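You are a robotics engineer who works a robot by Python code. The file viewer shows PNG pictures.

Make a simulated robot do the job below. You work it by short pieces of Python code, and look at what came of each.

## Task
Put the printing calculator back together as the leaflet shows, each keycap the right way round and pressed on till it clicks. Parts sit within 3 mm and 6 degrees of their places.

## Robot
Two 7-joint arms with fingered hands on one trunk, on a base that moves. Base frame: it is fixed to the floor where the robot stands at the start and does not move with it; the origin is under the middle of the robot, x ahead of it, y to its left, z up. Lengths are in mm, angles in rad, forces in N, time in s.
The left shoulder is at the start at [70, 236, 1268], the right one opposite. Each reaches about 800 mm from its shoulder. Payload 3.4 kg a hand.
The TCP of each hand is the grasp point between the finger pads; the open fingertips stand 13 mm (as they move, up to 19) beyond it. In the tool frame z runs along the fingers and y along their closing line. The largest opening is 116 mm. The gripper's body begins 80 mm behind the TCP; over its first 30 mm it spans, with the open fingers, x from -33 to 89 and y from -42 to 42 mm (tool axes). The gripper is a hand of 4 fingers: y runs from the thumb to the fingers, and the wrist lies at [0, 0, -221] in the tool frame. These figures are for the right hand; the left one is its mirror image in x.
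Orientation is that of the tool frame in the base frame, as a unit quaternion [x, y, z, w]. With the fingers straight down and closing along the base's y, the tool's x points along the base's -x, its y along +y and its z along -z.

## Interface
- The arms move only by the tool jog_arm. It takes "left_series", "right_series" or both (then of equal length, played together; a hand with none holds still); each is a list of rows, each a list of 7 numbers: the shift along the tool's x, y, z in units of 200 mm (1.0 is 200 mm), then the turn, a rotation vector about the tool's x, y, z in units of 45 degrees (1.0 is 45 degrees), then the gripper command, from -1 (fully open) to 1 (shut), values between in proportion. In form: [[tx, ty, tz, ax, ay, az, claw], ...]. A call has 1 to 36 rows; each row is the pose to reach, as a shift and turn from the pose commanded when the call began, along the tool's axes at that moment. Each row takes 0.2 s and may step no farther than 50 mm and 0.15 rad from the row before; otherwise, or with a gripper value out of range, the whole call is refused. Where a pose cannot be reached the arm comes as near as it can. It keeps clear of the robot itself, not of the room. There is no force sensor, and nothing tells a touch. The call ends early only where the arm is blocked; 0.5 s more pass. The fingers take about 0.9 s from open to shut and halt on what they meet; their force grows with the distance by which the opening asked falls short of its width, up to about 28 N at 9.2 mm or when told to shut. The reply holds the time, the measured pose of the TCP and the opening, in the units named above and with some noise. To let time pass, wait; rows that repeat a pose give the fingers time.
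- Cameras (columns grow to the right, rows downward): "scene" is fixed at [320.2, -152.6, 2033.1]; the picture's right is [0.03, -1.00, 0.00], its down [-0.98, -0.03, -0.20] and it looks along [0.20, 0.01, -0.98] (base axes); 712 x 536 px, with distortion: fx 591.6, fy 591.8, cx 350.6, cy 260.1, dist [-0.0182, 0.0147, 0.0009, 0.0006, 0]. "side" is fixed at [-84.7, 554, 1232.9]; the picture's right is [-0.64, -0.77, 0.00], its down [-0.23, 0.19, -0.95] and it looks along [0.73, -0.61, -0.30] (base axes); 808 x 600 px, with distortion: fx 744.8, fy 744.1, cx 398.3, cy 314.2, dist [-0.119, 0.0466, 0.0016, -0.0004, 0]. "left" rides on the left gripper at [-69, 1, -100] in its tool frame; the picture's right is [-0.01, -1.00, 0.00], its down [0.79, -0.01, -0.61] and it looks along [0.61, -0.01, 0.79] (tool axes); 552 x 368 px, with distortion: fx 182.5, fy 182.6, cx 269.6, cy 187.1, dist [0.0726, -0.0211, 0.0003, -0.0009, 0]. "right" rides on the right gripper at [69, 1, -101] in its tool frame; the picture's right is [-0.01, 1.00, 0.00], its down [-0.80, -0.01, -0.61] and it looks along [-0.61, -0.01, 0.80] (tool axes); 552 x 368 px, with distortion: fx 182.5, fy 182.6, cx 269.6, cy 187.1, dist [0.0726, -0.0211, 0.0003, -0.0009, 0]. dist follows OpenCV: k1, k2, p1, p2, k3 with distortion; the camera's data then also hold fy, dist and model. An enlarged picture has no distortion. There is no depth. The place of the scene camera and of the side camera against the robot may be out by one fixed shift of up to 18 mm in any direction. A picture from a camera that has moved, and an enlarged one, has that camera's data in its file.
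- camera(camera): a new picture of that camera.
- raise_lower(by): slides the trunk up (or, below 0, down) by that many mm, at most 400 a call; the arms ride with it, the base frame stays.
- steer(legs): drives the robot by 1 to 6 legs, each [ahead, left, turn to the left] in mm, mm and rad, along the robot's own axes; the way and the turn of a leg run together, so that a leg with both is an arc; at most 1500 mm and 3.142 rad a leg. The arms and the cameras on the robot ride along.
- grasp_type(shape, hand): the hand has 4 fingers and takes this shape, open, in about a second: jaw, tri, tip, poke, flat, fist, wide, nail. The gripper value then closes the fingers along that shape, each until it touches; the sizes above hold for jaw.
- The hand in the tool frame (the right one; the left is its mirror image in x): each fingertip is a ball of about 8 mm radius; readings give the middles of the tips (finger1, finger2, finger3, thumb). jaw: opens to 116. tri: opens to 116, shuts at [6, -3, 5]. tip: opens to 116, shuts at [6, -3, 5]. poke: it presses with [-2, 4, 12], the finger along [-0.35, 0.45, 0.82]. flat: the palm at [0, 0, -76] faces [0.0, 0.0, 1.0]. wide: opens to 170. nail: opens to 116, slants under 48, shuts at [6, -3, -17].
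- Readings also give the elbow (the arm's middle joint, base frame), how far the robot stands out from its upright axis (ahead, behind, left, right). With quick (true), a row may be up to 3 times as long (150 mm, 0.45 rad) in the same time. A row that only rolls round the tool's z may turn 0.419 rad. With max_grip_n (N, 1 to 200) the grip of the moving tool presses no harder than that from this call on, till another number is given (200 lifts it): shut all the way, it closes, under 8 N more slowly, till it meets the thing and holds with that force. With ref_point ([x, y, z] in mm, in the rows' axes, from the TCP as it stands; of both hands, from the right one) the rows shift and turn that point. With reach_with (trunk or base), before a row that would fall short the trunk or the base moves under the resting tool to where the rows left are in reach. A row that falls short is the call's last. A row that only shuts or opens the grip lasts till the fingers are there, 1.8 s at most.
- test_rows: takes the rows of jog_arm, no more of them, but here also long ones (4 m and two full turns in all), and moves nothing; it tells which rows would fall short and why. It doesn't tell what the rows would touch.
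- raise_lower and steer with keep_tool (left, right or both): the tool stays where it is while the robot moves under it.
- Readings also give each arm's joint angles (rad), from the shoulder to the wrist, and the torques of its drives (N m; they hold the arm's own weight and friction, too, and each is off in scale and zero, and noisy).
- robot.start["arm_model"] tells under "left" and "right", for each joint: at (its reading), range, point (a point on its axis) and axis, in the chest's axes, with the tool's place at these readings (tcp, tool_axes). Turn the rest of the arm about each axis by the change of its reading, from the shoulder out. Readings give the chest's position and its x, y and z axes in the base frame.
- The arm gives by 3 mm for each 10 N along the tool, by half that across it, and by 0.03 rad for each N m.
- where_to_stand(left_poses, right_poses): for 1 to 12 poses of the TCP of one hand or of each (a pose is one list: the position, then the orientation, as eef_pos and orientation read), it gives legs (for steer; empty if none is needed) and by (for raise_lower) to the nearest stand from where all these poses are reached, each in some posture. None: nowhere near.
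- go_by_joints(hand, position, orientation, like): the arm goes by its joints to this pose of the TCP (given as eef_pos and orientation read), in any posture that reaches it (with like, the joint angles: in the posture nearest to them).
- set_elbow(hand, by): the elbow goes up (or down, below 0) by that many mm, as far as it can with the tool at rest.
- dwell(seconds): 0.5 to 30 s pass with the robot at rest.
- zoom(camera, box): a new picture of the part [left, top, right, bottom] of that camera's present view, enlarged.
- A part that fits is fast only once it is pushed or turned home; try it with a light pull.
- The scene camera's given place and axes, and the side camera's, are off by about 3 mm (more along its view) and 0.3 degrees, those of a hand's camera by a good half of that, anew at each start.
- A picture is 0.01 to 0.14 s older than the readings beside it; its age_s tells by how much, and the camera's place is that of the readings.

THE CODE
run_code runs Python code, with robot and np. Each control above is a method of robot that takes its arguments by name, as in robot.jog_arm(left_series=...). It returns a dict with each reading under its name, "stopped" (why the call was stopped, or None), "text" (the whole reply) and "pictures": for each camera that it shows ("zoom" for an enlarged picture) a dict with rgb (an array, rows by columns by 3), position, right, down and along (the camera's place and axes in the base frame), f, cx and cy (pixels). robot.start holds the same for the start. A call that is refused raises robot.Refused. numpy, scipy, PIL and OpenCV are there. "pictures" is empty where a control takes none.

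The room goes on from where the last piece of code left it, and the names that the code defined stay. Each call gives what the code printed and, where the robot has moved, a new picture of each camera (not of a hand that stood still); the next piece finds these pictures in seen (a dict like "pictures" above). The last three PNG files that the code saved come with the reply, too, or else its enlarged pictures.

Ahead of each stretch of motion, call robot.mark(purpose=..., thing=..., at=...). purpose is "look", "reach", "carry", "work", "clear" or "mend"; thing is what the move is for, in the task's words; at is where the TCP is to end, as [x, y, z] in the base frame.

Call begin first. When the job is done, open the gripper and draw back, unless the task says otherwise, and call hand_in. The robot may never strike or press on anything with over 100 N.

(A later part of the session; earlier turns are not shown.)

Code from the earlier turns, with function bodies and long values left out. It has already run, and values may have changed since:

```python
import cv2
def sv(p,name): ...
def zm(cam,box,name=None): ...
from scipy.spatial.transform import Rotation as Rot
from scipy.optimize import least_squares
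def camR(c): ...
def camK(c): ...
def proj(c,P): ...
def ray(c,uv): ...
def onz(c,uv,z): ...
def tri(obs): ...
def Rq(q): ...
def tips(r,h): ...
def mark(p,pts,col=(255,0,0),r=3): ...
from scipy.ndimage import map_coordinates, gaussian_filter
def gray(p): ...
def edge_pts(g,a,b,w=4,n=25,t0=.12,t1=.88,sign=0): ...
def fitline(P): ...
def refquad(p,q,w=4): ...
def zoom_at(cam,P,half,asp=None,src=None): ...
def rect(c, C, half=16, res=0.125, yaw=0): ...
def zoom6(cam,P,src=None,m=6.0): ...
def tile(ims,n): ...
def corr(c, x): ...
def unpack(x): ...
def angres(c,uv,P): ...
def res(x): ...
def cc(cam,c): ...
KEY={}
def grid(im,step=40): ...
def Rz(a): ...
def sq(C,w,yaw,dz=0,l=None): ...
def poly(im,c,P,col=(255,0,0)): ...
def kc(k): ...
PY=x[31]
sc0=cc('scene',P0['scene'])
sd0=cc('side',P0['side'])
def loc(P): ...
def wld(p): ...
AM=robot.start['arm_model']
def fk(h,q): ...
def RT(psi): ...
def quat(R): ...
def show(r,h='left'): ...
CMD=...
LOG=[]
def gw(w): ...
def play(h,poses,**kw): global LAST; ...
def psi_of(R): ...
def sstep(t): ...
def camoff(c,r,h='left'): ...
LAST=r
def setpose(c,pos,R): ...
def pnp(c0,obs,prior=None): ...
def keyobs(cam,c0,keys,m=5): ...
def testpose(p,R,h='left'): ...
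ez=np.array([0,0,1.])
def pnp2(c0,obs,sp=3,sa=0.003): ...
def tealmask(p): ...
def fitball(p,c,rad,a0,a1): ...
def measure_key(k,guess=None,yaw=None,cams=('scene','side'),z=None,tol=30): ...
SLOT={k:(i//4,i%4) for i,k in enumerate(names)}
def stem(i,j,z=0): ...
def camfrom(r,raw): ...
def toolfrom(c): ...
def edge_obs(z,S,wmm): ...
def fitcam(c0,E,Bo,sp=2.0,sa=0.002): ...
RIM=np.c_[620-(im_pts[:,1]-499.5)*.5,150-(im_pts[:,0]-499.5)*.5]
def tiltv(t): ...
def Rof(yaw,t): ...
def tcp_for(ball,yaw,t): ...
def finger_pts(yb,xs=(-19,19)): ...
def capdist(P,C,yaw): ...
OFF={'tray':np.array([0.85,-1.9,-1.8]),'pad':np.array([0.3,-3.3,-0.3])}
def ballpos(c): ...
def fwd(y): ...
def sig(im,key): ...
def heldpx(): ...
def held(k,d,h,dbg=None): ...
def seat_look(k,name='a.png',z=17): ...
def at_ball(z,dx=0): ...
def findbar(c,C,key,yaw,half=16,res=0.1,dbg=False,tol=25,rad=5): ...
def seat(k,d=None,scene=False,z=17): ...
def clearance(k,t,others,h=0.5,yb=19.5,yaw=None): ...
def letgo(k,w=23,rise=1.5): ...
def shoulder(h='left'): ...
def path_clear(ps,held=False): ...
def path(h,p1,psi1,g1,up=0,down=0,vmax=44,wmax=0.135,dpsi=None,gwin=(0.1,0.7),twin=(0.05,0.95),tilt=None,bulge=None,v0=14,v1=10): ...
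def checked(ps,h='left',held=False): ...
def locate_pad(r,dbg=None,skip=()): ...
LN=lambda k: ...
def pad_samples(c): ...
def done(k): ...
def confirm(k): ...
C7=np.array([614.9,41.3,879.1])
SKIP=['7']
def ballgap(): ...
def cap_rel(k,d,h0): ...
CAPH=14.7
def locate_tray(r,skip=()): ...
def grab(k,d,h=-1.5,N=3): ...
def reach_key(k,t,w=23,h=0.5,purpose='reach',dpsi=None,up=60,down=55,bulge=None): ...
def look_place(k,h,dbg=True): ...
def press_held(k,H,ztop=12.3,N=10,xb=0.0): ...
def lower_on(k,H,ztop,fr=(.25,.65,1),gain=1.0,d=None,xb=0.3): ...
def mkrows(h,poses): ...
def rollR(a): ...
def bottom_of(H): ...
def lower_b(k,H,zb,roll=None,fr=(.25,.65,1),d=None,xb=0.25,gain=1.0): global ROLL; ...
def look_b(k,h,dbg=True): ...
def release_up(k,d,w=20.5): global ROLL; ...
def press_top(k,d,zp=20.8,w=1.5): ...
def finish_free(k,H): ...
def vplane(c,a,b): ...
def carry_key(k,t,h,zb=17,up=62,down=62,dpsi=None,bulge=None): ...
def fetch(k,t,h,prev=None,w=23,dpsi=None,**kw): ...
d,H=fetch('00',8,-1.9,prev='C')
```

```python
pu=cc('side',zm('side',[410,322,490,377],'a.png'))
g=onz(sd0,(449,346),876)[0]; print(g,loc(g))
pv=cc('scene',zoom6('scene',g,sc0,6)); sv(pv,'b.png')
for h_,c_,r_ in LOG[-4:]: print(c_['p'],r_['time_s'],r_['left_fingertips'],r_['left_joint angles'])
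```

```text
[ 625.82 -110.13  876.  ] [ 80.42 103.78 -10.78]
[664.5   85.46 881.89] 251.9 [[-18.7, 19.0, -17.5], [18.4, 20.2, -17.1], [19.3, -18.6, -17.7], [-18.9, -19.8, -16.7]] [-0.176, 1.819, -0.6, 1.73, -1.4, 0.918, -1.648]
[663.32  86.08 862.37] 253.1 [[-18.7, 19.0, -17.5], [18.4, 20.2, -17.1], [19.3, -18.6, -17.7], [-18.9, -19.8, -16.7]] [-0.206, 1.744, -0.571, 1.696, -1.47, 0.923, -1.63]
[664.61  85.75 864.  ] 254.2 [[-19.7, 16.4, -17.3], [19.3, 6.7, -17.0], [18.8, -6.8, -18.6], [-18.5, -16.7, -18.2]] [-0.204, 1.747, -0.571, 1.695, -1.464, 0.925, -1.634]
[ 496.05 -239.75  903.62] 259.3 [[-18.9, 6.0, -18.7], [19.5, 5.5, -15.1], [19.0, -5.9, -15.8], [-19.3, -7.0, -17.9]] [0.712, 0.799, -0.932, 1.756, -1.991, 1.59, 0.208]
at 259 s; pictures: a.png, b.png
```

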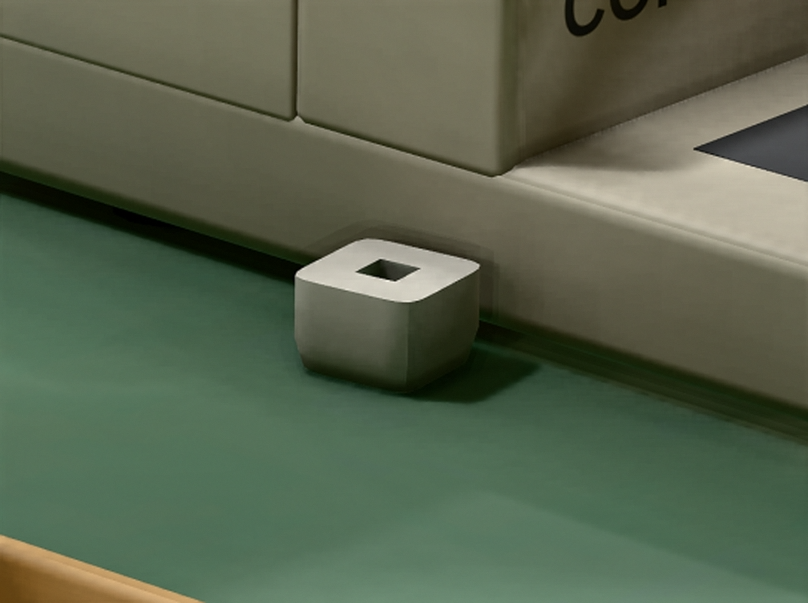

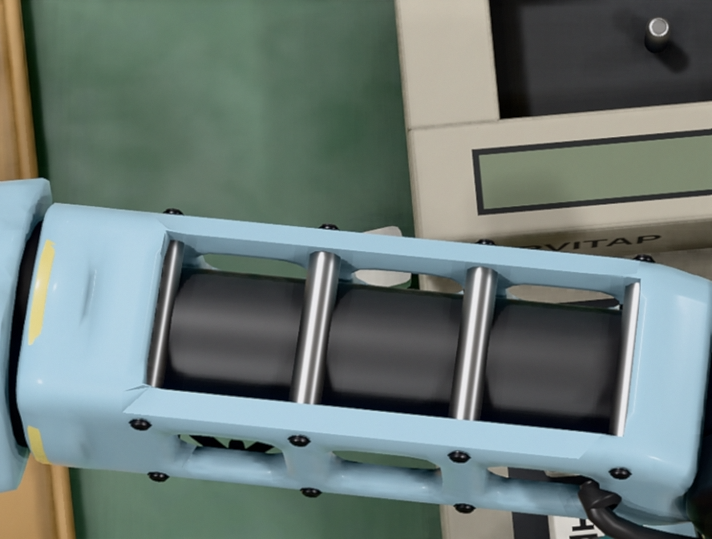

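```python
prev=None
for h_,c_,r_ in LOG:
    if prev is not None and c_['g']==1.0 and prev[1]['g']==1.0 and np.linalg.norm(c_['p']-prev[1]['p'])>150:
        a=np.array(prev[2]['left_fingertips']); b=np.array(r_['left_fingertips'])
        print('%.1f %.1fs from'%(r_['time_s'],r_['time_s']-prev[2]['time_s']),prev[1]['p'][:2].round(),'spare before',a[1:3,1:].ravel(),'after',b[1:3,1:].ravel(),'hold after',b[[0,3],1:].ravel(),'q1 %.2f>%.2f q6 %.2f'%(prev[2]['left_joint angles'][0],r_['left_joint angles'][0],prev[2]['left_joint angles'][5]))
    prev=(h_,c_,r_)
```

```text
20.7 3.6s from [573. 268.] spare before [  5.9 -18.3  -6.5 -19.1] after [  5.3 -18.1  -6.3 -18.2] hold after [  6.7 -18.9  -5.6 -17.5] q1 1.29>1.36 q6 0.95
34.2 7.2s from [568. 262.] spare before [  6.9 -19.4  -7.4 -18.7] after [  6.9 -19.4  -7.4 -18.7] hold after [ 15.2 -18.1 -15.9 -17. ] q1 1.28>1.34 q6 0.94
55.7 4.1s from [403. 261.] spare before [  6.4 -17.   -7.9 -17.1] after [  6.2 -18.3  -7.1 -18.4] hold after [ 15.  -17.4 -15.2 -18. ] q1 0.66>0.76 q6 0.33
69.0 4.0s from [624. 215.] spare before [  6.7 -17.1  -7.3 -16.4] after [  6.1 -15.7  -6.7 -15.6] hold after [  6.8 -18.3  -6.1 -18.5] q1 0.45>0.66 q6 0.70
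81.2 3.9s from [646. 123.] spare before [  7.1 -17.2  -7.6 -17. ] after [  6.3 -17.6  -6.9 -18.1] hold after [ 15.5 -17.1 -15.5 -17.5] q1 0.35>0.76 q6 0.81
98.4 4.6s from [662. 293.] spare before [  7.1 -17.2  -6.7 -16.3] after [  7.4 -17.9  -6.8 -18.2] hold after [ 14.6 -16.8 -16.3 -17.6] q1 0.43>0.75 q6 1.03
115.1 5.2s from [600. 274.] spare before [  6.7 -17.1  -6.5 -17. ] after [  6.9 -17.1  -6.8 -17.8] hold after [ 14.4 -18.3 -15.7 -17.7] q1 0.69>0.51 q6 0.38
135.9 7.0s from [670. 271.] spare before [  6.8 -17.7  -6.6 -17.6] after [  6.1 -17.6  -6.6 -17.6] hold after [ 15.4 -17.4 -15.4 -18.5] q1 0.10>0.72 q6 0.28
150.6 3.5s from [471.  96.] spare before [  6.9 -16.5  -6.8 -16.2] after [  7.2 -18.5  -6.9 -17.9] hold after [ 15.9 -17.4 -14.5 -17.1] q1 0.04>0.57 q6 0.72
165.6 3.4s from [472.  31.] spare before [  7.4 -17.2  -7.6 -17. ] after [  6.8 -17.9  -6.4 -17.6] hold after [ 16.7 -18.1 -15.4 -16.9] q1 0.04>0.69 q6 0.99
179.5 3.6s from [411. 225.] spare before [  6.4 -18.2  -7.7 -17.7] after [  5.7 -19.1  -7.  -18.5] hold after [ 16.  -17.5 -15.4 -18.1] q1 0.19>0.44 q6 0.37
194.1 4.2s from [772. 133.] spare before [  7.6 -16.7  -7.  -16.8] after [  6.8 -18.4  -5.9 -17.8] hold after [ 16.  -16.9 -14.4 -16.5] q1 0.16>0.58 q6 1.35
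209.5 3.1s from [481. 128.] spare before [  8.5 -18.2  -8.4 -16.3] after [  7.1 -19.5  -7.  -19.4] hold after [ 15.9 -15.7 -15.4 -17.6] q1 0.09>0.50 q6 0.23
226.9 4.3s from [658. 182.] spare before [  7.  -17.7  -6.6 -17.3] after [  7.  -17.7  -7.  -18.1] hold after [ 14.8 -16.9 -14.9 -17.9] q1 0.17>0.62 q6 0.74
243.8 5.4s from [776. 237.] spare before [  6.9 -17.8  -7.4 -17.8] after [  6.9 -17.8  -7.4 -17.8] hold after [ 17.3 -17.  -15.5 -16.7] q1 0.15>-1.08 q6 1.13
259.3 5.1s from [665.  86.] spare before [  6.7 -17.   -6.8 -18.6] after [  5.5 -15.1  -5.9 -15.8] hold after [  6.  -18.7  -7.  -17.9] q1 -0.20>0.71 q6 0.93
at 259 s; pictures: none, as the robot has not moved
```

```python
# table height from the calculator's front corner shadow line is unsure; fit the cap's socket and its lower edges instead
sock=[(357,272),(380,259),(420,267),(397,281)]
for zz in(874.5,876,877.5):
    Q=onz(pu,sock,zz); print(zz,Q.mean(0),loc(Q.mean(0)),[round(float(np.linalg.norm(Q[i]-Q[i-1])),1) for i in range(4)])
print('table front edge',tri([(sc0,(117,356)),(sd0,(283,568))]))
C00=onz(pu,sock,876.1).mean(0)
sv(np.hstack([grid(rect(pu,C00,30,.1,PY)),grid(rect(pv,C00,30,.1,PY))]),'a.png')
```

```text
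874.5 [ 628.03 -111.41  874.5 ] [ 82.48 102.25 -12.28] [6.4, 6.2, 6.2, 6.6]
876 [ 625.03 -108.57  876.  ] [ 79.81 105.42 -10.78] [6.3, 6.2, 6.2, 6.5]
877.5 [ 622.03 -105.73  877.5 ] [ 77.15 108.58  -9.28] [6.3, 6.2, 6.2, 6.5]
table front edge (array([368.27, 309.58, 856.66]), [1.35, 1.35])
at 259 s; pictures: a.png
```

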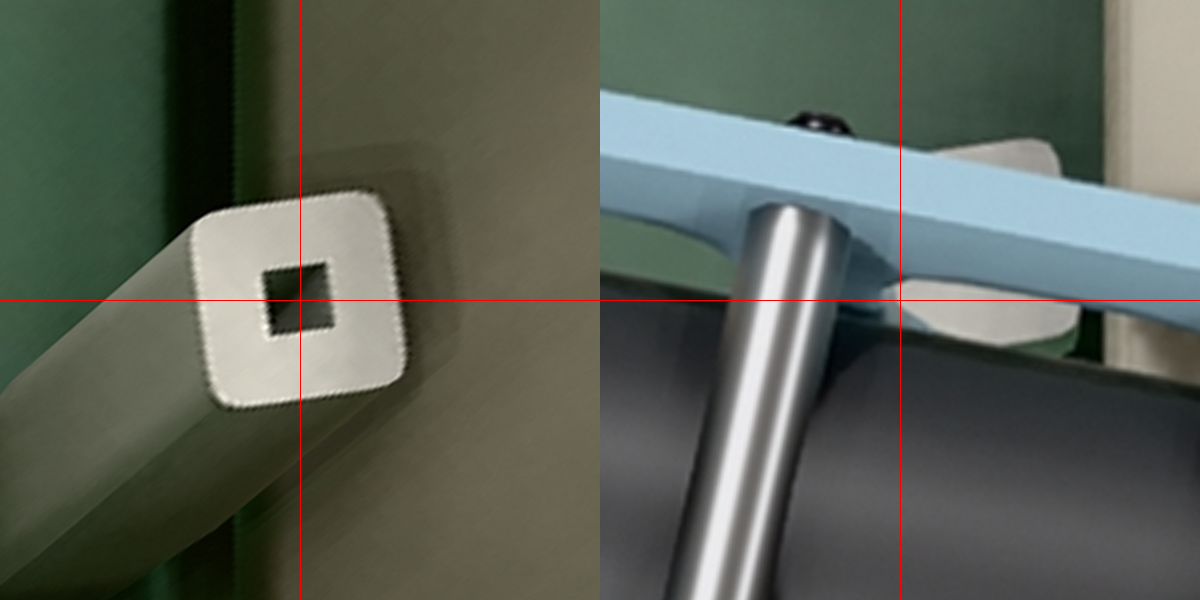

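```python
names=[n for n,v in globals().items() if callable(v) and getattr(v,'__module__',None) in (None,'__main__','builtins',globals().get('__name__')) and not n.startswith('_')]
import inspect
s1=robot.camera(camera='scene')['pictures']['scene']; s2=robot.camera(camera='side')['pictures']['side']; l1=robot.camera(camera='left')['pictures']['left']
sv(s1,'a.png'); sv(s2,'b.png'); sv(l1,'c.png')
print(LAST['text'])
print(RIM, KEY['0'], SLOT, SKIP, C7, C00)
```

```text
time_s: 259.3
left_eef_pos: [498.1, -243.0, 903.7]
left_orientation: [-0.055, 0.996, -0.004, -0.071]
left_width: 0.0
left_shape: nail
left_fingertips: [[-18.9, 6.0, -18.7], [19.5, 5.5, -15.1], [19.0, -5.9, -15.8], [-19.3, -7.0, -17.9]]
left_joint angles: [0.712, 0.799, -0.932, 1.756, -1.991, 1.59, 0.208]
left_joint torques: [10.05, 1.28, 7.38, 3.97, 0.11, 0.12, -0.03]
left_elbow: [528.1, 69.0, 1123.4]
right_eef_pos: [156.3, -415.6, 1126.7]
right_orientation: [0.44, 0.898, 0.0, 0.0]
right_width: 116.1
right_shape: jaw
right_fingertips: [[18.9, 66.3, 5.5], [-18.6, 66.4, 4.7], [-19.0, -66.9, 4.7], [19.0, -66.2, 4.8]]
right_joint angles: [-0.564, 2.358, 0.77, 2.197, -1.012, 1.236, 2.609]
right_joint torques: [7.91, 2.46, 4.26, -3.02, 0.02, 0.03, -0.03]
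right_elbow: [-136.7, -427.9, 1433.8]
left joints allow a turn about the tool's z of: [3.142, -3.142]
trunk travel left (down, up): [-776.0, 164.0]
robot x, y, heading: [69.3, -14.9, -0.911]
stands out: [515.0, 263.0, 493.0, 489.0]
chest position: [68.9, -17.1, 1269.1]
chest axes: [[0.6136, -0.7896, -0.0024], [0.7896, 0.6136, -0.0001], [0.0015, -0.0018, 1.0]]
[[814.75 342.75]
 [859.25  33.75]
 [429.75 -29.25]
 [385.25 281.75]] {'bar': array([592.1 ,  14.66, 879.1 ]), 'yaw': np.float64(-1.6463290461799047)} {'7': (0, 0), '8': (0, 1), '9': (0, 2), '-': (0, 3), '4': (1, 0), '5': (1, 1), '6': (1, 2), 'X': (1, 3), '1': (2, 0), '2': (2, 1), '3': (2, 2), '+': (2, 3), 'C': (3, 0), '0': (3, 1), '00': (3, 2), 'T': (3, 3)} ['7'] [614.9  41.3 879.1] [ 624.83 -108.38  876.1 ]
at 259 s; pictures: a.png, b.png, c.png
```

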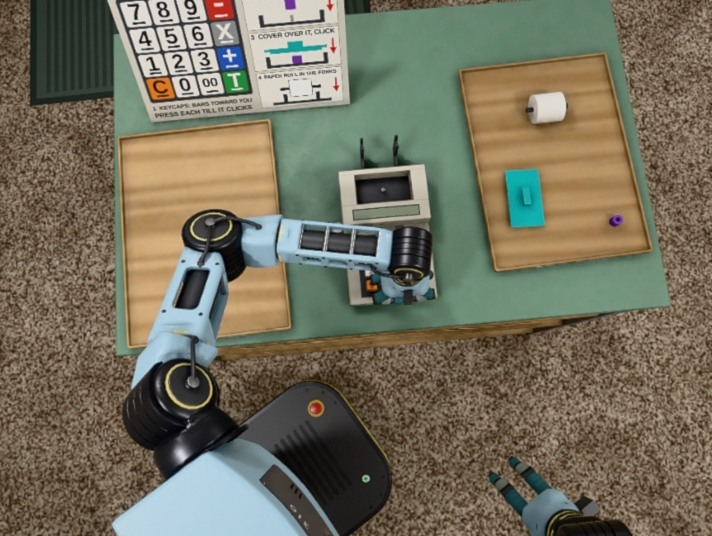

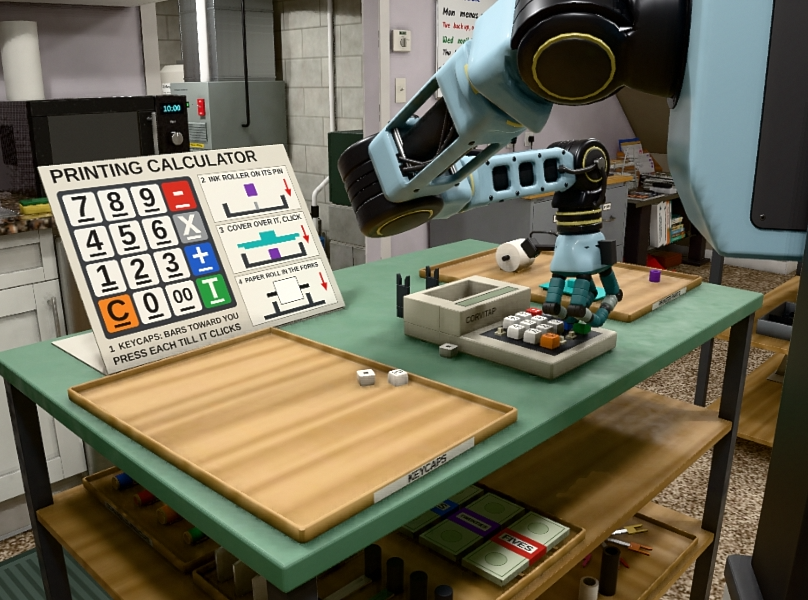

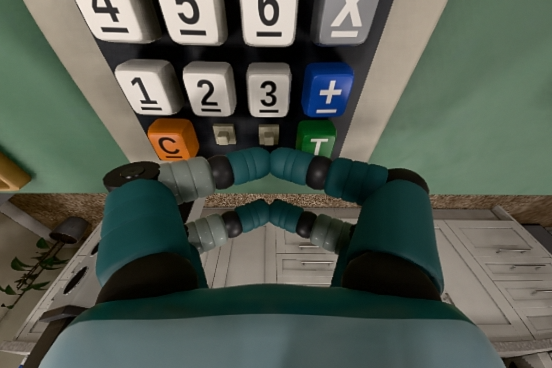

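```python
C00=np.array([632,-115,872.6]); Y00=np.radians(13.5)
s=cc('side',zoom6('side',C00,sd0,12)); im=s['rgb'].copy()
poly(im,s,sq(C00,20,Y00),(255,0,0)); poly(im,s,sq(C00,17,Y00,-14.7),(0,0,255))
poly(im,s,np.array([wld([0,85,0]),wld([75,85,0]),wld([75,85,35]),wld([130,85,35]),wld([130,85,-28.8]),wld([0,85,-28.8])]),(255,255,0))
sv(im,'a.png')
s=cc('side',zoom6('side',C7,sd0,12)); im=s['rgb'].copy()
poly(im,s,sq(C7,20,np.radians(-23)),(255,0,0)); poly(im,s,sq(C7,17,np.radians(-23),-14.7),(0,0,255)); poly(im,s,sq(kc('0'),17,KEY['0']['yaw']),(0,255,0))
sv(im,'b.png')
print(robot.start['arm_model']['left'])
```

```text
{'at': [1.72264, 0.68242, -1.46992, 1.43815, -1.47777, 1.77971, -0.79796], 'range': [[-1.15192, 2.96706], [-0.40143, 2.56563], [-2.56563, 2.56563], [0.03491, 2.51327], [-2.86234, 2.86234], [-2.00713, 2.00713], [-3.00197, 3.00197]], 'point': [[66.5, 169.2, 0.3], [66.5, 236.1, 0.3], [129.4, 287.9, 10.1], [293.6, 386.5, 38.6], [381.1, 341.1, 61.6], [525.7, 200.3, 105.0], [525.8, 200.3, 50.0]], 'axis': [[0.0, -1.0, 0.0], [-0.154, 0.0, 0.9881], [-0.7668, -0.6306, -0.1195], [0.2159, -0.0781, -0.9733], [-0.7006, 0.682, -0.2102], [0.6973, 0.7168, 0.0018], [-0.0032, 0.0007, 1.0]], 'slides': [False, False, False, False, False, False, False], 'tcp': [526.4, 200.2, -116.4], 'tool_axes': [[-1.0, -0.0013, -0.0032], [-0.0013, 1.0, -0.0007], [0.0032, -0.0007, -1.0]]}
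at 259 s; pictures: a.png, b.png
```

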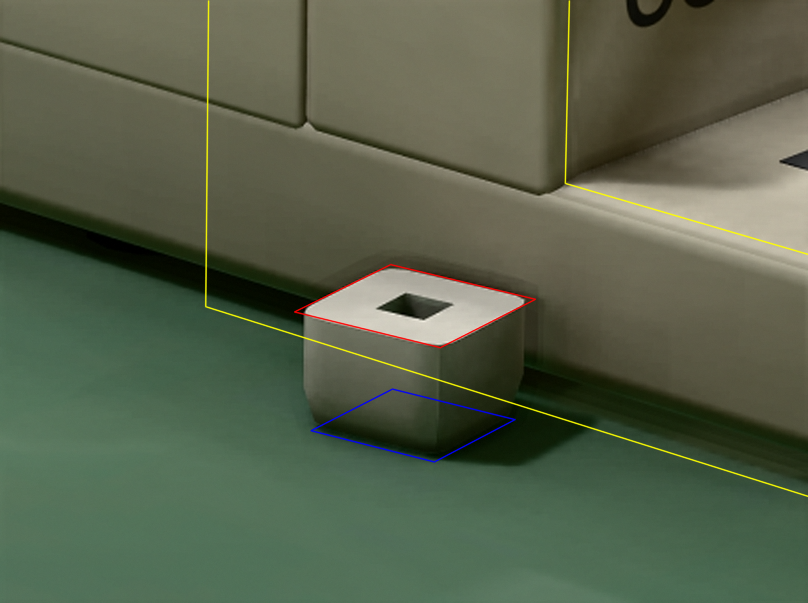

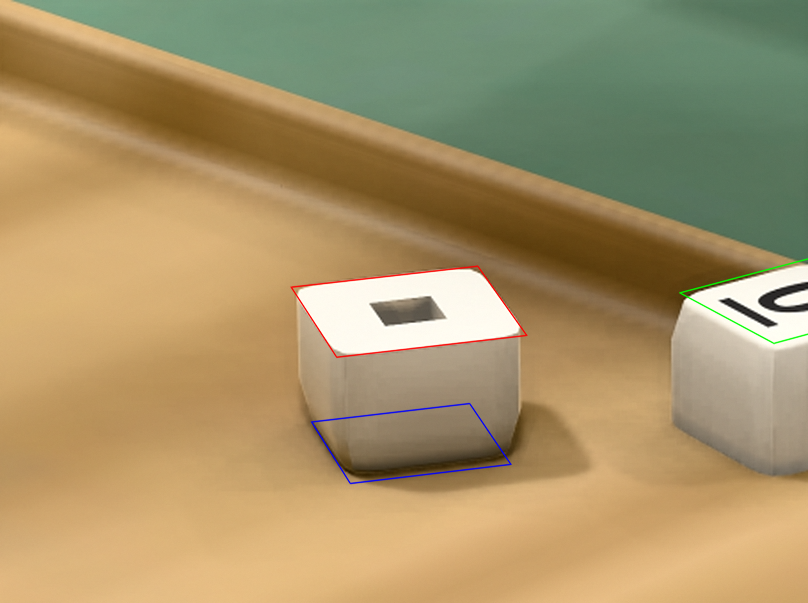

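```python
GB2=np.array([19.,0,-17]); FLOOR=864.4
def tcp2(ball,yaw,t): return np.array(ball,float)-Rof(yaw,t)@GB2
def ball2(c):
    p,R=toolfrom(c); return p+R@GB2
rad=np.radians
def iksim(poses,q0=None,h='left'):
    r=LAST; q=np.array(r[h+'_joint angles'] if q0 is None else q0,float); Cp=np.array(r['chest position']); Ca=np.array(r['chest axes']); out=[]
    for p,R,g in poses:
        pt=Ca@(np.array(p)-Cp); Rt=Ca@R
        for it in range(30):
            def e(q):
                a,b,_,_=fk(h,q); return np.r_[(a-pt)/300,Rot.from_matrix(b@Rt.T).as_rotvec()]
            e0=e(q)
            if np.abs(e0).max()<1e-4: break
            J=np.array([(e(q+np.eye(7)[i]*1e-5)-e0)/1e-5 for i in range(7)]).T
            dq=-J.T@np.linalg.solve(J@J.T+1e-5*np.eye(6),e0); q=q+dq*min(1,.2/np.abs(dq).max())
        a,b,el,wr=fk(h,q); out.append((q.copy(),Cp+el@Ca,Cp+wr@Ca))
    return out
def lin(a,b,n):
    from scipy.spatial.transform import Slerp
    S=Slerp([0,1],Rot.from_matrix([a[1],b[1]])); return [(a[0]+(b[0]-a[0])*s,S(s).as_matrix(),b[2]) for s in np.linspace(0,1,n+1)[1:]]
c=CMD['left']; cur=(c['p'],c['R'],c['g'])
A=(tcp2(C00+[0,5,70],rad(99),-3),Rof(rad(99),-3),.6); B=(tcp2(C00+[0,5,-3],rad(99),-3),Rof(rad(99),-3),.6)
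for F,pf in (([660,90],0),([660,90],-30),([660,90],30),([660,90],60),([700,100],0),([720,80],-30),([600,120],0)):
    P1=(tcp2([*F,FLOOR+17],rad(pf),-66),Rof(rad(pf),-66),.6); P2=(tcp2([*F,FLOOR+14],rad(pf),-4),Rof(rad(pf),-4),.6)
    ps=[A,B,A,P1,P2,P1]
    tx=robot.test_rows(left_series=mkrows('left',ps))['text'].split('\n')[0]
    seq=lin(cur,A,8)+lin(A,B,2)+lin(B,A,2)+lin(A,P1,12); o=iksim(seq)
    print(F,pf,tx[:200]); print('   q',o[-1][0].round(2),'elbow',o[-1][1].round(),'wrist',o[-1][2].round())
print(o[9])
```

```text
[660, 90] 0 left hand would fall short: row 4, 5, 6 (row 4: joint 1, 5 at its end (1 is at the shoulder); short by 30.0 mm and 0.297 rad; another posture of the arm reaches the last pose; with reach_with the robo
   q [ 0.02  1.59 -1.25  2.08 -3.55  1.41  1.02] elbow [ 518.  236. 1247.] wrist [481.  90. 982.]
[660, 90] -30 left hand would fall short: row 4, 5, 6 (row 4: joint 5 at its end (1 is at the shoulder); short by 73.0 mm and 0.977 rad; another posture of the arm reaches the last pose; with reach_with the robot l
   q [-0.15  1.72 -1.3   1.96 -4.15  1.15  1.27] elbow [ 519.  236. 1281.] wrist [505. 179. 982.]
[660, 90] 30 every row is in reach
   q [ 0.25  1.39 -1.22  1.99 -3.07  1.74  0.96] elbow [ 522.  215. 1198.] wrist [505.   0. 982.]
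[660, 90] 60 every row is in reach
   q [ 0.43  1.2  -1.16  1.72 -2.68  1.99  1.04] elbow [ 528.  177. 1162.] wrist [571. -65. 982.]
[700, 100] 0 left hand would fall short: row 4, 5, 6 (row 4: joint 1, 5 at its end (1 is at the shoulder); short by 34.0 mm and 0.314 rad; another posture of the arm reaches the last pose; with reach_with the robo
   q [ 0.03  1.62 -1.22  1.98 -3.52  1.28  1.03] elbow [ 519.  236. 1255.] wrist [521. 100. 982.]
[720, 80] -30 left hand would fall short: row 4, 5, 6 (row 4: joint 5 at its end (1 is at the shoulder); short by 73.0 mm and 0.925 rad; another posture of the arm reaches the last pose; with reach_with the robot l
   q [-0.05  1.69 -1.25  1.8  -4.15  0.96  1.32] elbow [ 519.  236. 1276.] wrist [565. 169. 982.]
[600, 120] 0 left hand would fall short: row 4, 5, 6 (row 4: joint 1, 5 at its end (1 is at the shoulder); short by 42.0 mm and 0.419 rad; another posture of the arm reaches the last pose; with reach_with the robo
   q [-0.12  1.59 -1.31  2.19 -3.66  1.58  1.12] elbow [ 515.  240. 1246.] wrist [421. 120. 982.]
(array([ 0.37,  1.16, -0.72,  1.69, -2.  ,  1.38,  1.46]), array([ 528.94,  172.54, 1159.68]), array([ 630.78, -101.97, 1074.68]))
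at 259 s; pictures: scene, side
```

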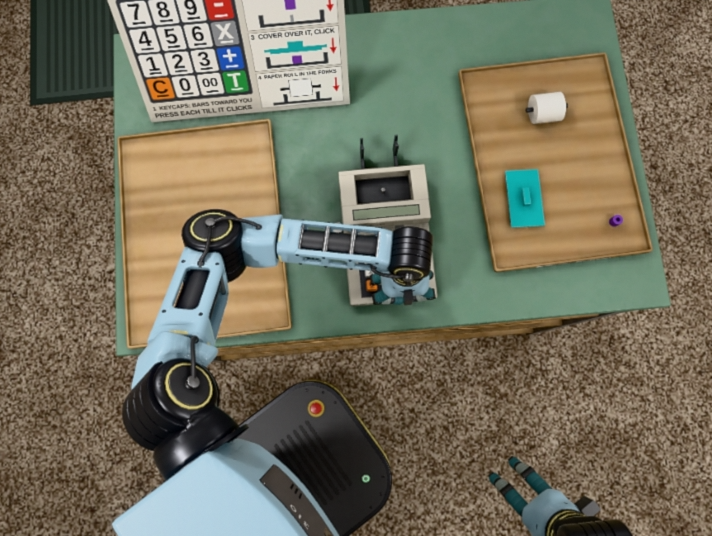

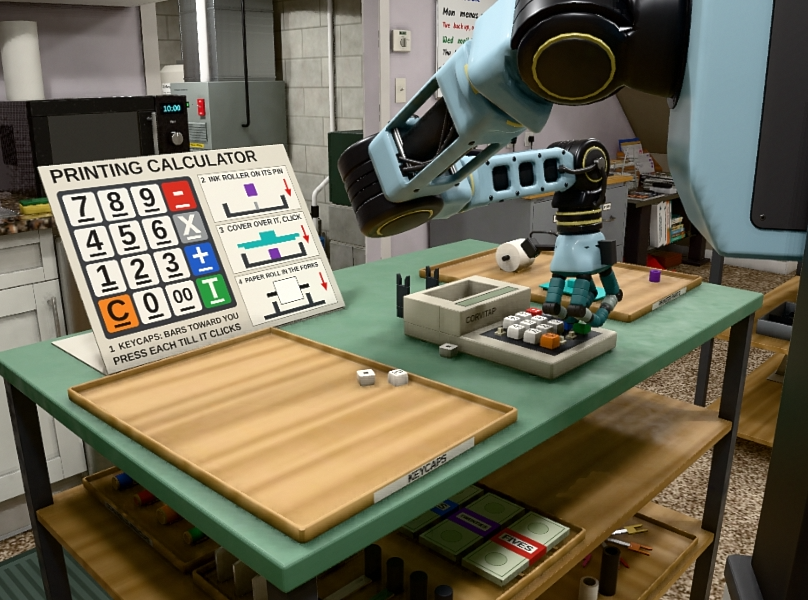

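```python
RNG=np.array(AM['left']['range'])
def seqto(a,b_ball,psa,psb,ta,tb,n,g=.6):
    ba=a[0]+a[1]@GB2
    return [(tcp2(ba+(np.array(b_ball)-ba)*s,rad(psa+(psb-psa)*s),ta+(tb-ta)*s),Rof(rad(psa+(psb-psa)*s),ta+(tb-ta)*s),g) for s in np.linspace(0,1,n+1)[1:]]
for F in ([660,70],[720,70],[560,60],[680,150]):
  for pf in (45,60,99,135,180):
    S1=seqto(A,[*F,FLOOR+17],99,pf,-3,-66,6); S2=seqto(S1[-1],[*F,FLOOR+14],pf,pf,-66,-4,3); S3=seqto(S2[-1],[*F,FLOOR+14],pf,pf,-4,-66,3)
    ps=[A,B,A]+S1+S2+S3
    try: tx=robot.test_rows(left_series=mkrows('left',ps))['text'].split('\n')[0]
    except robot.Refused as e: tx='refused '+str(e)
    o=iksim(lin(cur,A,8)+S1+S2+S3); Q=np.array([a[0] for a in o]); mg=np.minimum(Q-RNG[:,0],RNG[:,1]-Q).min(0)
    print(F,pf,tx[:110]); print('    margins',mg.round(2),'elbow',o[-1][1].round(),'wrist',o[-1][2].round())
```

```text
[660, 70] 45 every row is in reach
    margins [ 1.5   0.83  1.34  0.55 -0.03  0.09  1.5 ] elbow [ 524.  186. 1163.] wrist [533. -57. 979.]
[660, 70] 60 every row is in reach
    margins [ 1.49  0.83  1.38  0.64  0.14 -0.02  1.5 ] elbow [ 525.  165. 1147.] wrist [571. -85. 979.]
[660, 70] 99 every row is in reach
    margins [ 1.32  0.8   1.49  0.64  0.45 -0.18  1.5 ] elbow [ 527.  108. 1123.] wrist [ 688. -107.  979.]
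[660, 70] 135 left hand would fall short: row 9 (row 9: joint 6 at its end (1 is at the shoulder); short by 3.0 mm and 0.035
    margins [ 1.43  0.61  1.47 -1.43  0.56 -0.17  1.41] elbow [ 525.   -0. 1137.] wrist [784. -56. 985.]
[660, 70] 180 left hand would fall short: row 9, 10, 15 (row 9: joint 6 at its end (1 is at the shoulder); short by 23.0 mm 
    margins [ 1.45  0.65  1.63 -1.44  0.82 -0.32  1.12] elbow [ 543.   89. 1149.] wrist [ 822.   66. 1029.]
[720, 70] 45 every row is in reach
    margins [ 1.58  0.98  1.36  0.64 -0.02  0.16  1.5 ] elbow [ 530.  176. 1165.] wrist [593. -57. 979.]
[720, 70] 60 every row is in reach
    margins [1.54 0.97 1.38 0.64 0.1  0.1  1.5 ] elbow [ 531.  149. 1147.] wrist [631. -85. 979.]
[720, 70] 99 every row is in reach
    margins [ 1.32  0.95  1.42  0.58  0.29 -0.05  1.5 ] elbow [ 529.   46. 1125.] wrist [ 748. -107.  979.]
[720, 70] 135 left hand would fall short: row 8, 9, 10, 15 (row 8: joint 6 at its end (1 is at the shoulder); short by 4.0 m
    margins [ 1.02  0.93  1.5  -0.01  0.34 -0.14  1.43] elbow [ 538.   -6. 1166.] wrist [ 811.  -47. 1038.]
[720, 70] 180 left hand would fall short: row 8, 9, 10, 11, 14, 15 (row 8: joint 6 at its end (1 is at the shoulder); short 
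    margins [ 0.58  1.21  1.67  0.19  0.68 -0.35  0.67] elbow [ 556.   78. 1179.] wrist [ 846.   69. 1085.]
[560, 60] 45 every row is in reach
    margins [ 1.44  0.71  1.25  0.25 -0.03 -0.16  1.5 ] elbow [ 515.  180. 1139.] wrist [433. -67. 979.]
[560, 60] 60 every row is in reach
    margins [ 1.42  0.7   1.33  0.3   0.19 -0.22  1.5 ] elbow [ 515.  166. 1130.] wrist [471. -95. 979.]
[560, 60] 99 every row is in reach
    margins [ 1.27  0.68  1.51  0.35  0.68 -0.29  1.37] elbow [ 516.  144. 1119.] wrist [ 588. -117.  979.]
[560, 60] 135 every row is in reach
    margins [ 1.1   0.65  1.62  0.34  0.87 -0.26  0.78] elbow [ 516.  144. 1119.] wrist [687. -67. 979.]
[560, 60] 180 every row is in reach
    margins [ 0.7   0.47  1.67  0.34  0.87 -0.04 -0.04] elbow [ 508.  186. 1133.] wrist [739.  60. 979.]
[680, 150] 45 every row is in reach
    margins [ 1.26  0.73  1.36  0.56 -0.01  0.25  1.5 ] elbow [ 520.  222. 1207.] wrist [553.  23. 979.]
[680, 150] 60 every row is in reach
    margins [1.32 0.73 1.33 0.64 0.16 0.17 1.5 ] elbow [ 521.  209. 1185.] wrist [591.  -5. 979.]
[680, 150] 99 every row is in reach
    margins [ 1.26  0.71  1.4   0.64  0.44 -0.06  1.5 ] elbow [ 525.  156. 1140.] wrist [708. -27. 979.]
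[680, 150] 135 left hand would fall short: row 9, 15 (row 9: joint 6 at its end (1 is at the shoulder); short by 6.0 mm and 0
    margins [ 1.42  0.84  1.52 -1.31  0.48 -0.1   1.44] elbow [ 535.   47. 1137.] wrist [801.  21. 989.]
[680, 150] 180 left hand would fall short: row 8, 9, 10, 15 (row 8: joint 6 at its end (1 is at the shoulder); short by 3.0 m
    margins [ 0.08  1.17  1.67  0.11  0.75 -0.32  0.79] elbow [ 552.   93. 1169.] wrist [ 831.  128. 1052.]
at 259 s; pictures: scene, side
```

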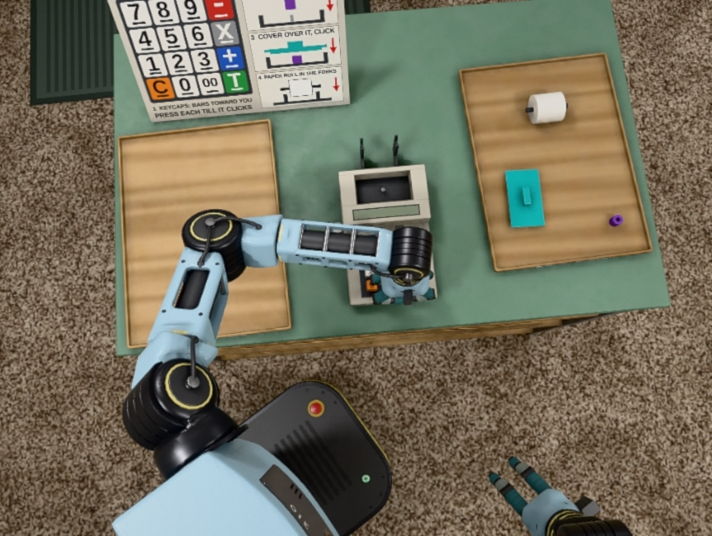

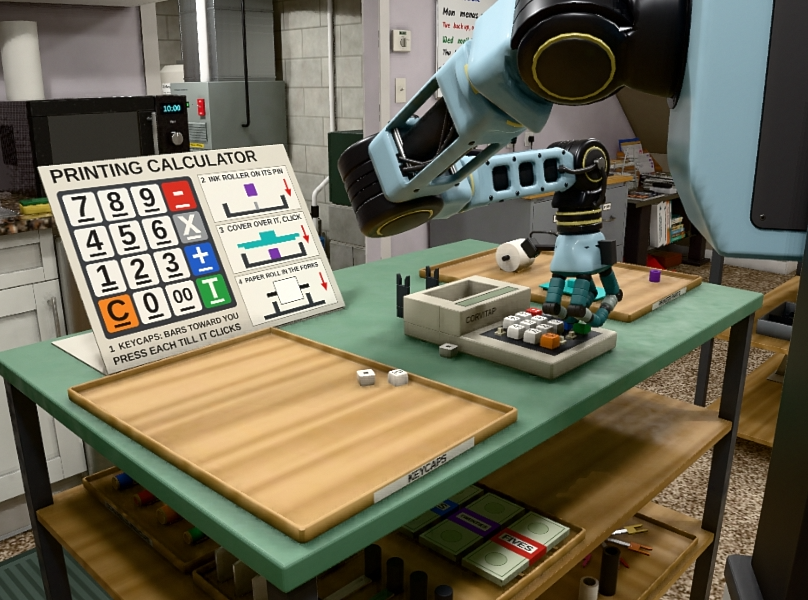

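```python
def hand_pts(yb,yb2=None):
    out=[]
    for x,y in((-19,yb),(19,yb if yb2 is None else yb2)):
        F=finger_pts(y,(x,)); out.append(F)
        for s in(1,-1):
            a=np.array([x,s*(y+45*np.sin(rad(57))),-17.3-45*np.cos(rad(57))]); b=np.array([x,s*28,-85])
            out.append(np.array([np.r_[a+(b-a)*u,13] for u in np.linspace(0.15,1,8)]))
    out.append(np.array([[x,y,z,3] for x in(-30,30) for y in(-39,0,39) for z in(-79,-100,-120)]))
    return np.vstack(out)
def drawhand(im,c,p,R,yb,col=(255,255,0)):
    F=hand_pts(yb)[::2]; P=p+F[:,:3]@R.T; u=proj(c,P); dep=(P-c['position'])@c['along']
    for a,dd,r in zip(u,dep,F[:,3]): cv2.circle(im,(int(a[0]),int(a[1])),int(r*c['f']/dd),col,1)
d=locate_pad(LAST); p,R=toolfrom(d)
s=cc('side',zoom6('side',p+[0,0,50],sd0,5)); im=s['rgb'].copy(); sv(im,'b.png'); drawhand(im,s,p,R,7); sv(im,'a.png')
```

```text
pad fit: edges 120 bars ['6', '4', 'X', '5', '+', '1', '3', '2', 'C'] rms 0.34 corr [-1.23  0.4   0.85] [ 0.14  0.08 -0.02] sd [0.1  0.13 0.06]
at 259 s; pictures: b.png, a.png
```

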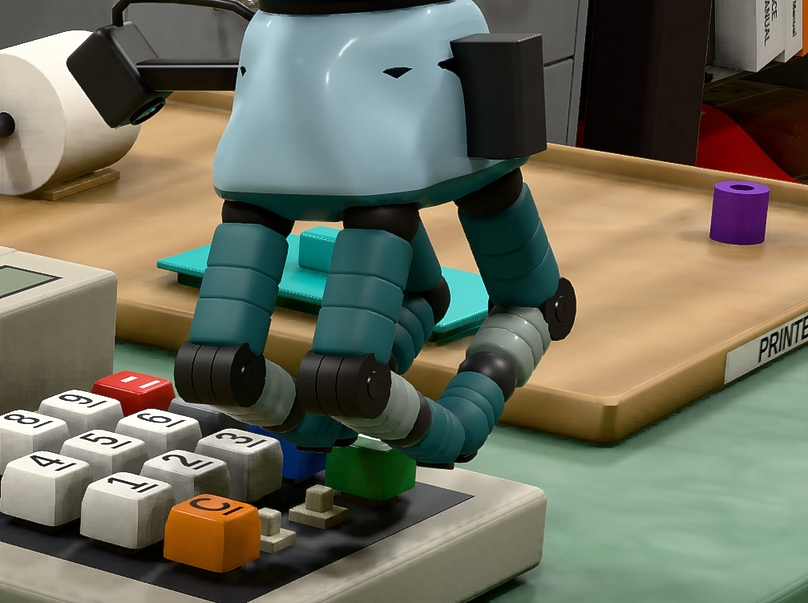

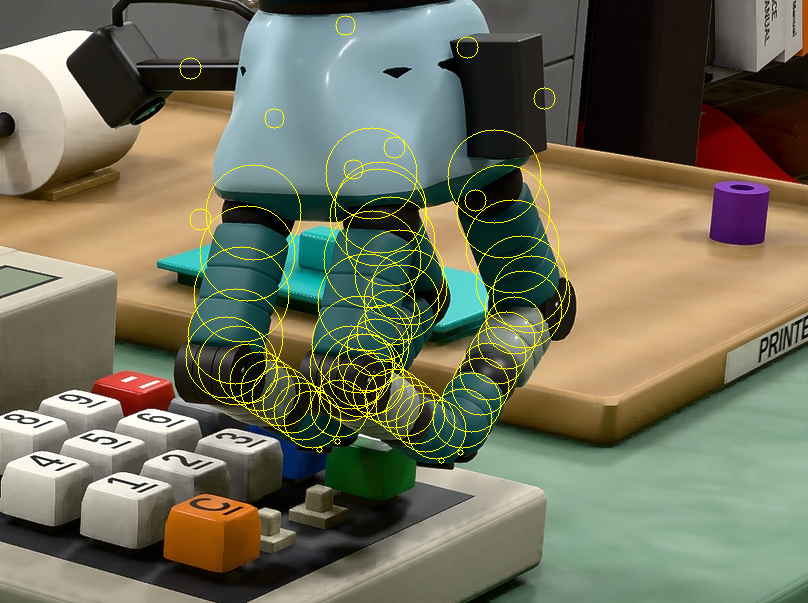

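```python
def boxdist(L,c,hs): return np.linalg.norm(np.maximum(np.abs(L-c)-hs,0),axis=1)
def calc_clear(ps,off=OFF['pad'],start=True):
    seq=([(CMD['left']['p'],CMD['left']['R'],CMD['left']['g'])] if start else [ps[0]])+list(ps); out=[]
    for (pa,Ra,ga),(pb,Rb,gb) in zip(seq[:-1],seq[1:]):
        w=[99,99]
        for s in(.33,.66,1):
            p=pa+(pb-pa)*s+off; R=Rot.from_rotvec(Rot.from_matrix(Rb@Ra.T).as_rotvec()*s).as_matrix()@Ra
            F=hand_pts(8+29*(1-gb)); L=loc(p+F[:,:3]@R.T)
            w[0]=min(w[0],(boxdist(L,[131,0,3],[56,85,32.2])-F[:,3]).min())
            w[1]=min(w[1],(np.minimum(boxdist(L,[50,0,-15],[137,85,15]),boxdist(L,[0,0,9],[51,51,9]))-F[:,3]).min())
        out.append(np.round(w,1))
    return np.array(out)
ps0=rad(100); hov=C00+fwd(ps0)*8+ez*20
tgt=tcp2(hov,ps0,-4)-OFF['pad']
ps=path('left',tgt,ps0,gw(25),up=55,down=95,tilt=tiltv(-4),twin=(0.08,0.7),v1=30,vmax=36)
print(len(ps),calc_clear(ps).T, robot.test_rows(left_series=mkrows('left',ps))['text'].split('\n')[0])
print([loc(p+R@GB2).round() for p,R,g in ps])
```

```text
19 [[99.  99.  99.  97.2 88.8 81.  74.4 68.5 62.4 56.8 51.7 47.6 44.1 37.9 33.5 21.7 14.1 10.7  9.5]
 [ 4.4 13.9 29.  38.7 45.4 49.7 52.9 55.3 57.1 58.7 59.3 58.6 58.1 59.  59.8 50.  25.6 15.  12.6]] every row is in reach
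[array([-79., -11.,  42.]), array([-79., -10.,  59.]), array([-75.,  -8.,  69.]), array([-66.,  -2.,  76.]), array([-56.,   6.,  81.]), array([-45.,  13.,  83.]), array([-34.,  21.,  85.]), array([-23.,  29.,  87.]), array([-11.,  37.,  87.]), array([ 1., 45., 88.]), array([13., 53., 88.]), array([26., 62., 87.]), array([39., 71., 85.]), array([51., 80., 83.]), array([65., 90., 79.]), array([ 83., 108.,  58.]), array([ 84., 109.,  29.]), array([ 84., 109.,  12.]), array([ 84., 109.,   6.])]
at 259 s; pictures: scene, side
```

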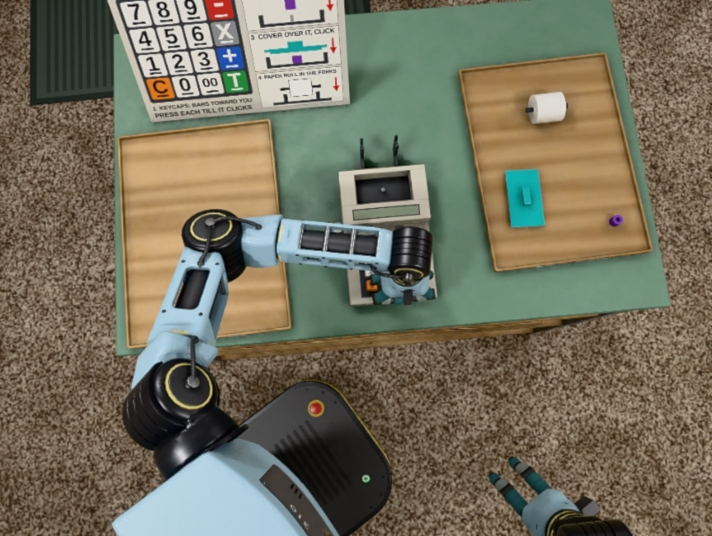

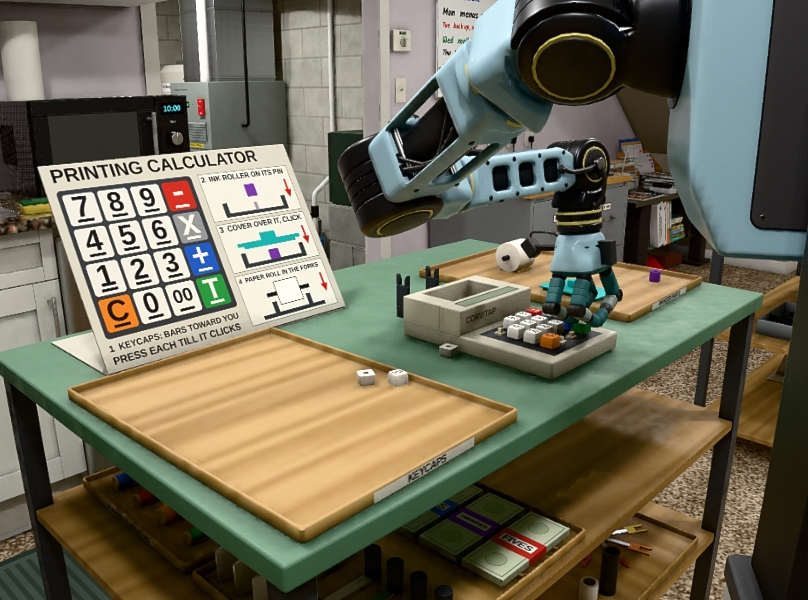

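```python
ps=path('left',tgt,ps0,gw(25),up=42,down=80,tilt=tiltv(-4),twin=(0.05,0.8),v1=30,vmax=36)
cl=calc_clear(ps); print(len(ps),cl.T); assert cl[1:].min()>8
assert robot.test_rows(left_series=mkrows('left',ps))['text'].startswith('every')
robot.mark(purpose='mend',thing='keycap 00 (fallen, upside down)',at=[float(a) for a in tgt-ez*22])
r=play('left',ps); print(r['time_s'],r['left_eef_pos'],CMD['left']['p'],r['left_joint angles'],r['left_fingertips'])
d=camfrom(r,robot.camera(camera='left')['pictures']['left'])
z=setpose(zoom6('left',C00,d,6),d['position'],camR(d)); im=z['rgb'].copy(); poly(im,z,sq(C00,20,Y00)); sv(im,'a.png')
s=cc('side',zoom6('side',C00+ez*20,sd0,7)); im=s['rgb'].copy(); p,R=toolfrom(d); drawhand(im,s,p,R,20.5); sv(im,'b.png')
```

```text
18 [[99.  99.  99.  89.9 79.  69.3 61.3 54.2 46.8 40.  34.9 32.5 25.8 21.8 19.  13.5 10.7  9.5]
 [ 4.4 12.3 24.1 33.  38.  41.1 43.4 45.1 46.6 47.7 47.1 46.9 49.4 54.  48.3 25.4 14.9 12.6]]
263.4 [627.2, -84.9, 877.1] [625.61 -84.49 877.47] [0.387, 1.223, -0.71, 1.766, -1.958, 1.422, 1.511] [[-18.9, 21.2, -16.8], [19.0, 20.1, -18.0], [18.8, -19.8, -16.5], [-18.5, -20.4, -17.5]]
at 263 s; pictures: scene, left, side, a.png, b.png
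```

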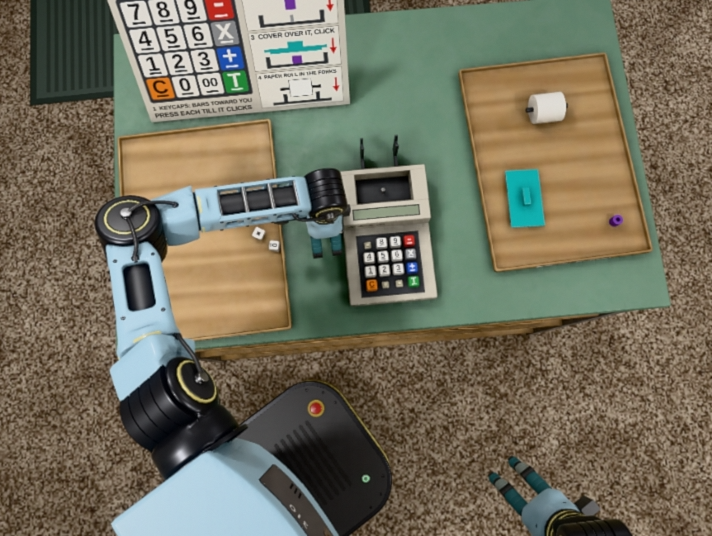

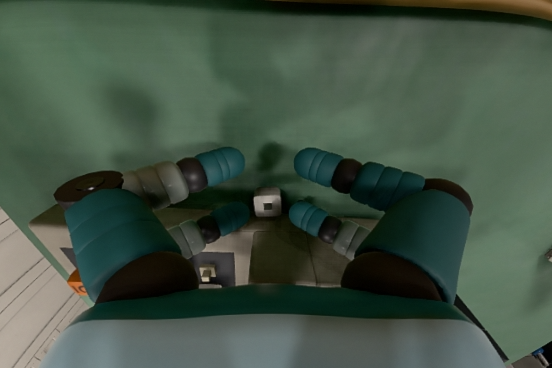

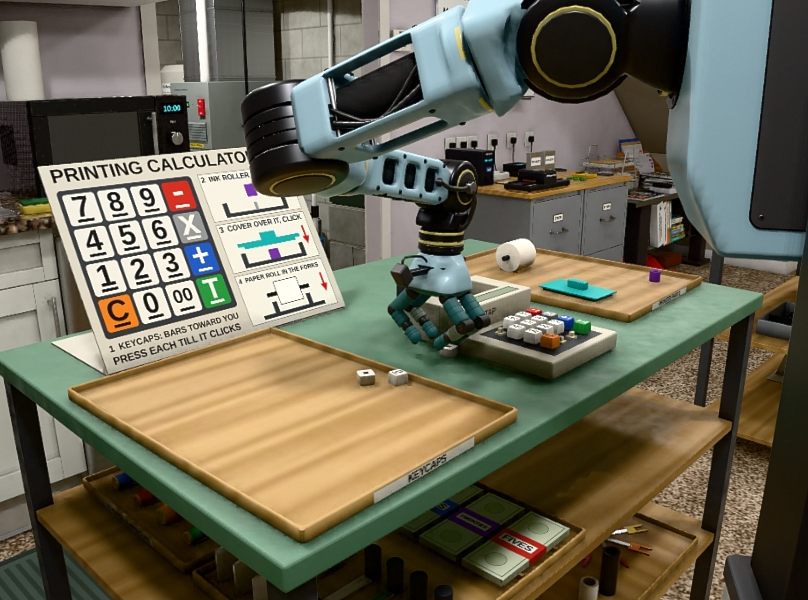

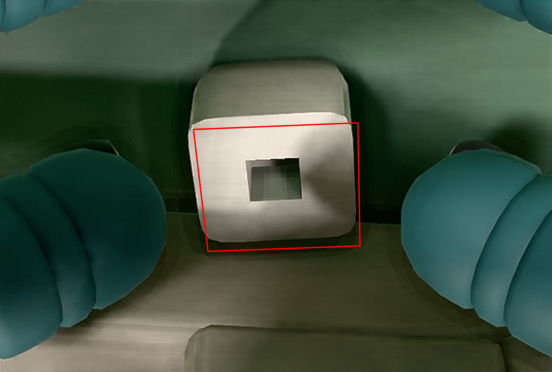

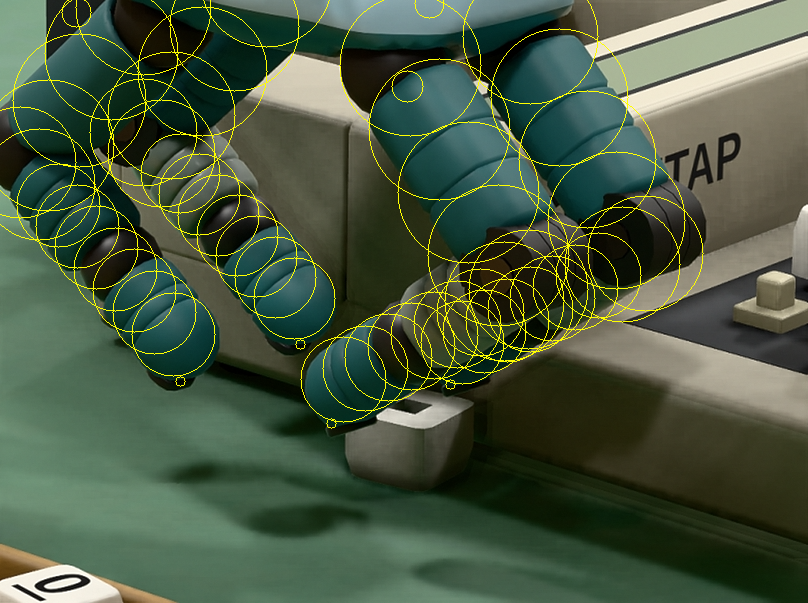

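```python
def fit_edges(cams,model,x0,sig0,ws=(2.0,.8,.4),dbg=None):
    """model(x)-> list of (A,B) 3D segments; fits x to the strongest picture edges near them"""
    x=np.array(x0,float); G=[gaussian_filter(gray(c),.8) for c in cams]
    for w in ws:
        obs=[]
        for ci,(c,g) in enumerate(zip(cams,G)):
            for si,sg in enumerate(model(x,ci)):
                A_,B_=sg[:2]; a,b=proj(c,[A_,B_]); wp=max(2.5,w*c['f']/((A_-c['position'])@c['along']))
                for e in edge_pts(g,a,b,wp,9,0,1,sg[2] if len(sg)>2 else 0): obs.append((ci,si,e,ray(c,e)[0]))
        def f(v):
            M=[model(v,ci) for ci in range(len(cams))]; r=[]
            for ci,si,e,dv in obs:
                A_,B_=M[ci][si][:2]; n=np.cross(dv,B_-A_); n/=np.linalg.norm(n); q=n@(A_-cams[ci]['position'])
                r.append(np.sign(q)*.15*np.sqrt(np.log1p((q/.15)**2))/.15)
            return np.r_[r,(v-x0)/sig0]
        s=least_squares(f,x,x_scale=sig0); x=s.x
    if dbg:
        ims=[]
        for ci,c in enumerate(cams):
            im=mark(c,[o[2] for o in obs if o[0]==ci],(0,255,0),1)
            for sg in model(x,ci): poly(im,c,np.array(sg[:2]))
            ims.append(cv2.resize(im,(660,int(660*im.shape[0]/im.shape[1])))[:445])
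        sv(np.hstack([i[:min(j.shape[0] for j in ims)] for i in ims]),dbg)
    return x,np.sqrt(np.mean(s.fun**2))*.15
def sqsegs(C,R,w,l):
    out=[]
    for k in range(4):
        Q=R@Rz(k*np.pi/2); out.append((C+Q@np.array([w/2,-l/2,0]),C+Q@np.array([w/2,l/2,0])))
    return out
m_up=lambda x,ci:sqsegs(x[:3],Rz(x[3]),20,13)+sqsegs(x[:3],Rz(x[3]),6.5,4.5)
x0=np.r_[onz(z,[274,178],C00[2])[0],Y00]
x,rms=fit_edges([z],m_up,x0,np.array([3,3,3,.1]),dbg='a.png'); print(x[:3],np.degrees(x[3]),rms,'local',loc(x[:3]))
p,R=toolfrom(d); print('cap rel ball',(x[:3]-ball2(d))@Rz(psi_of(R)),np.degrees(psi_of(R)),'ball local',loc(ball2(d)))
z2=setpose(zm('left',[170,160,370,300]),d['position'],camR(d)); im=z2['rgb'].copy()
poly(im,z2,np.array([wld([0,85,0]),wld([75,85,0]),wld([75,85,35]),wld([130,85,35]),wld([130,85,-28.8]),wld([0,85,-28.8])]),(255,255,0)); poly(im,z2,sq(stem(0,0,3),12,PY)); poly(im,z2,sq(stem(0,0,9.2),6,PY)); sv(im,'b.png')
```

```text
[ 630.86 -112.68  873.68] 14.65641591147821 0.031027397779707807 local [ 85.15 100.69 -13.1 ]
cap rel ball [ -7.8    1.34 -19.  ] 100.2286739536511 ball local [ 85.97 108.56   5.9 ]
at 263 s; pictures: a.png, b.png
```

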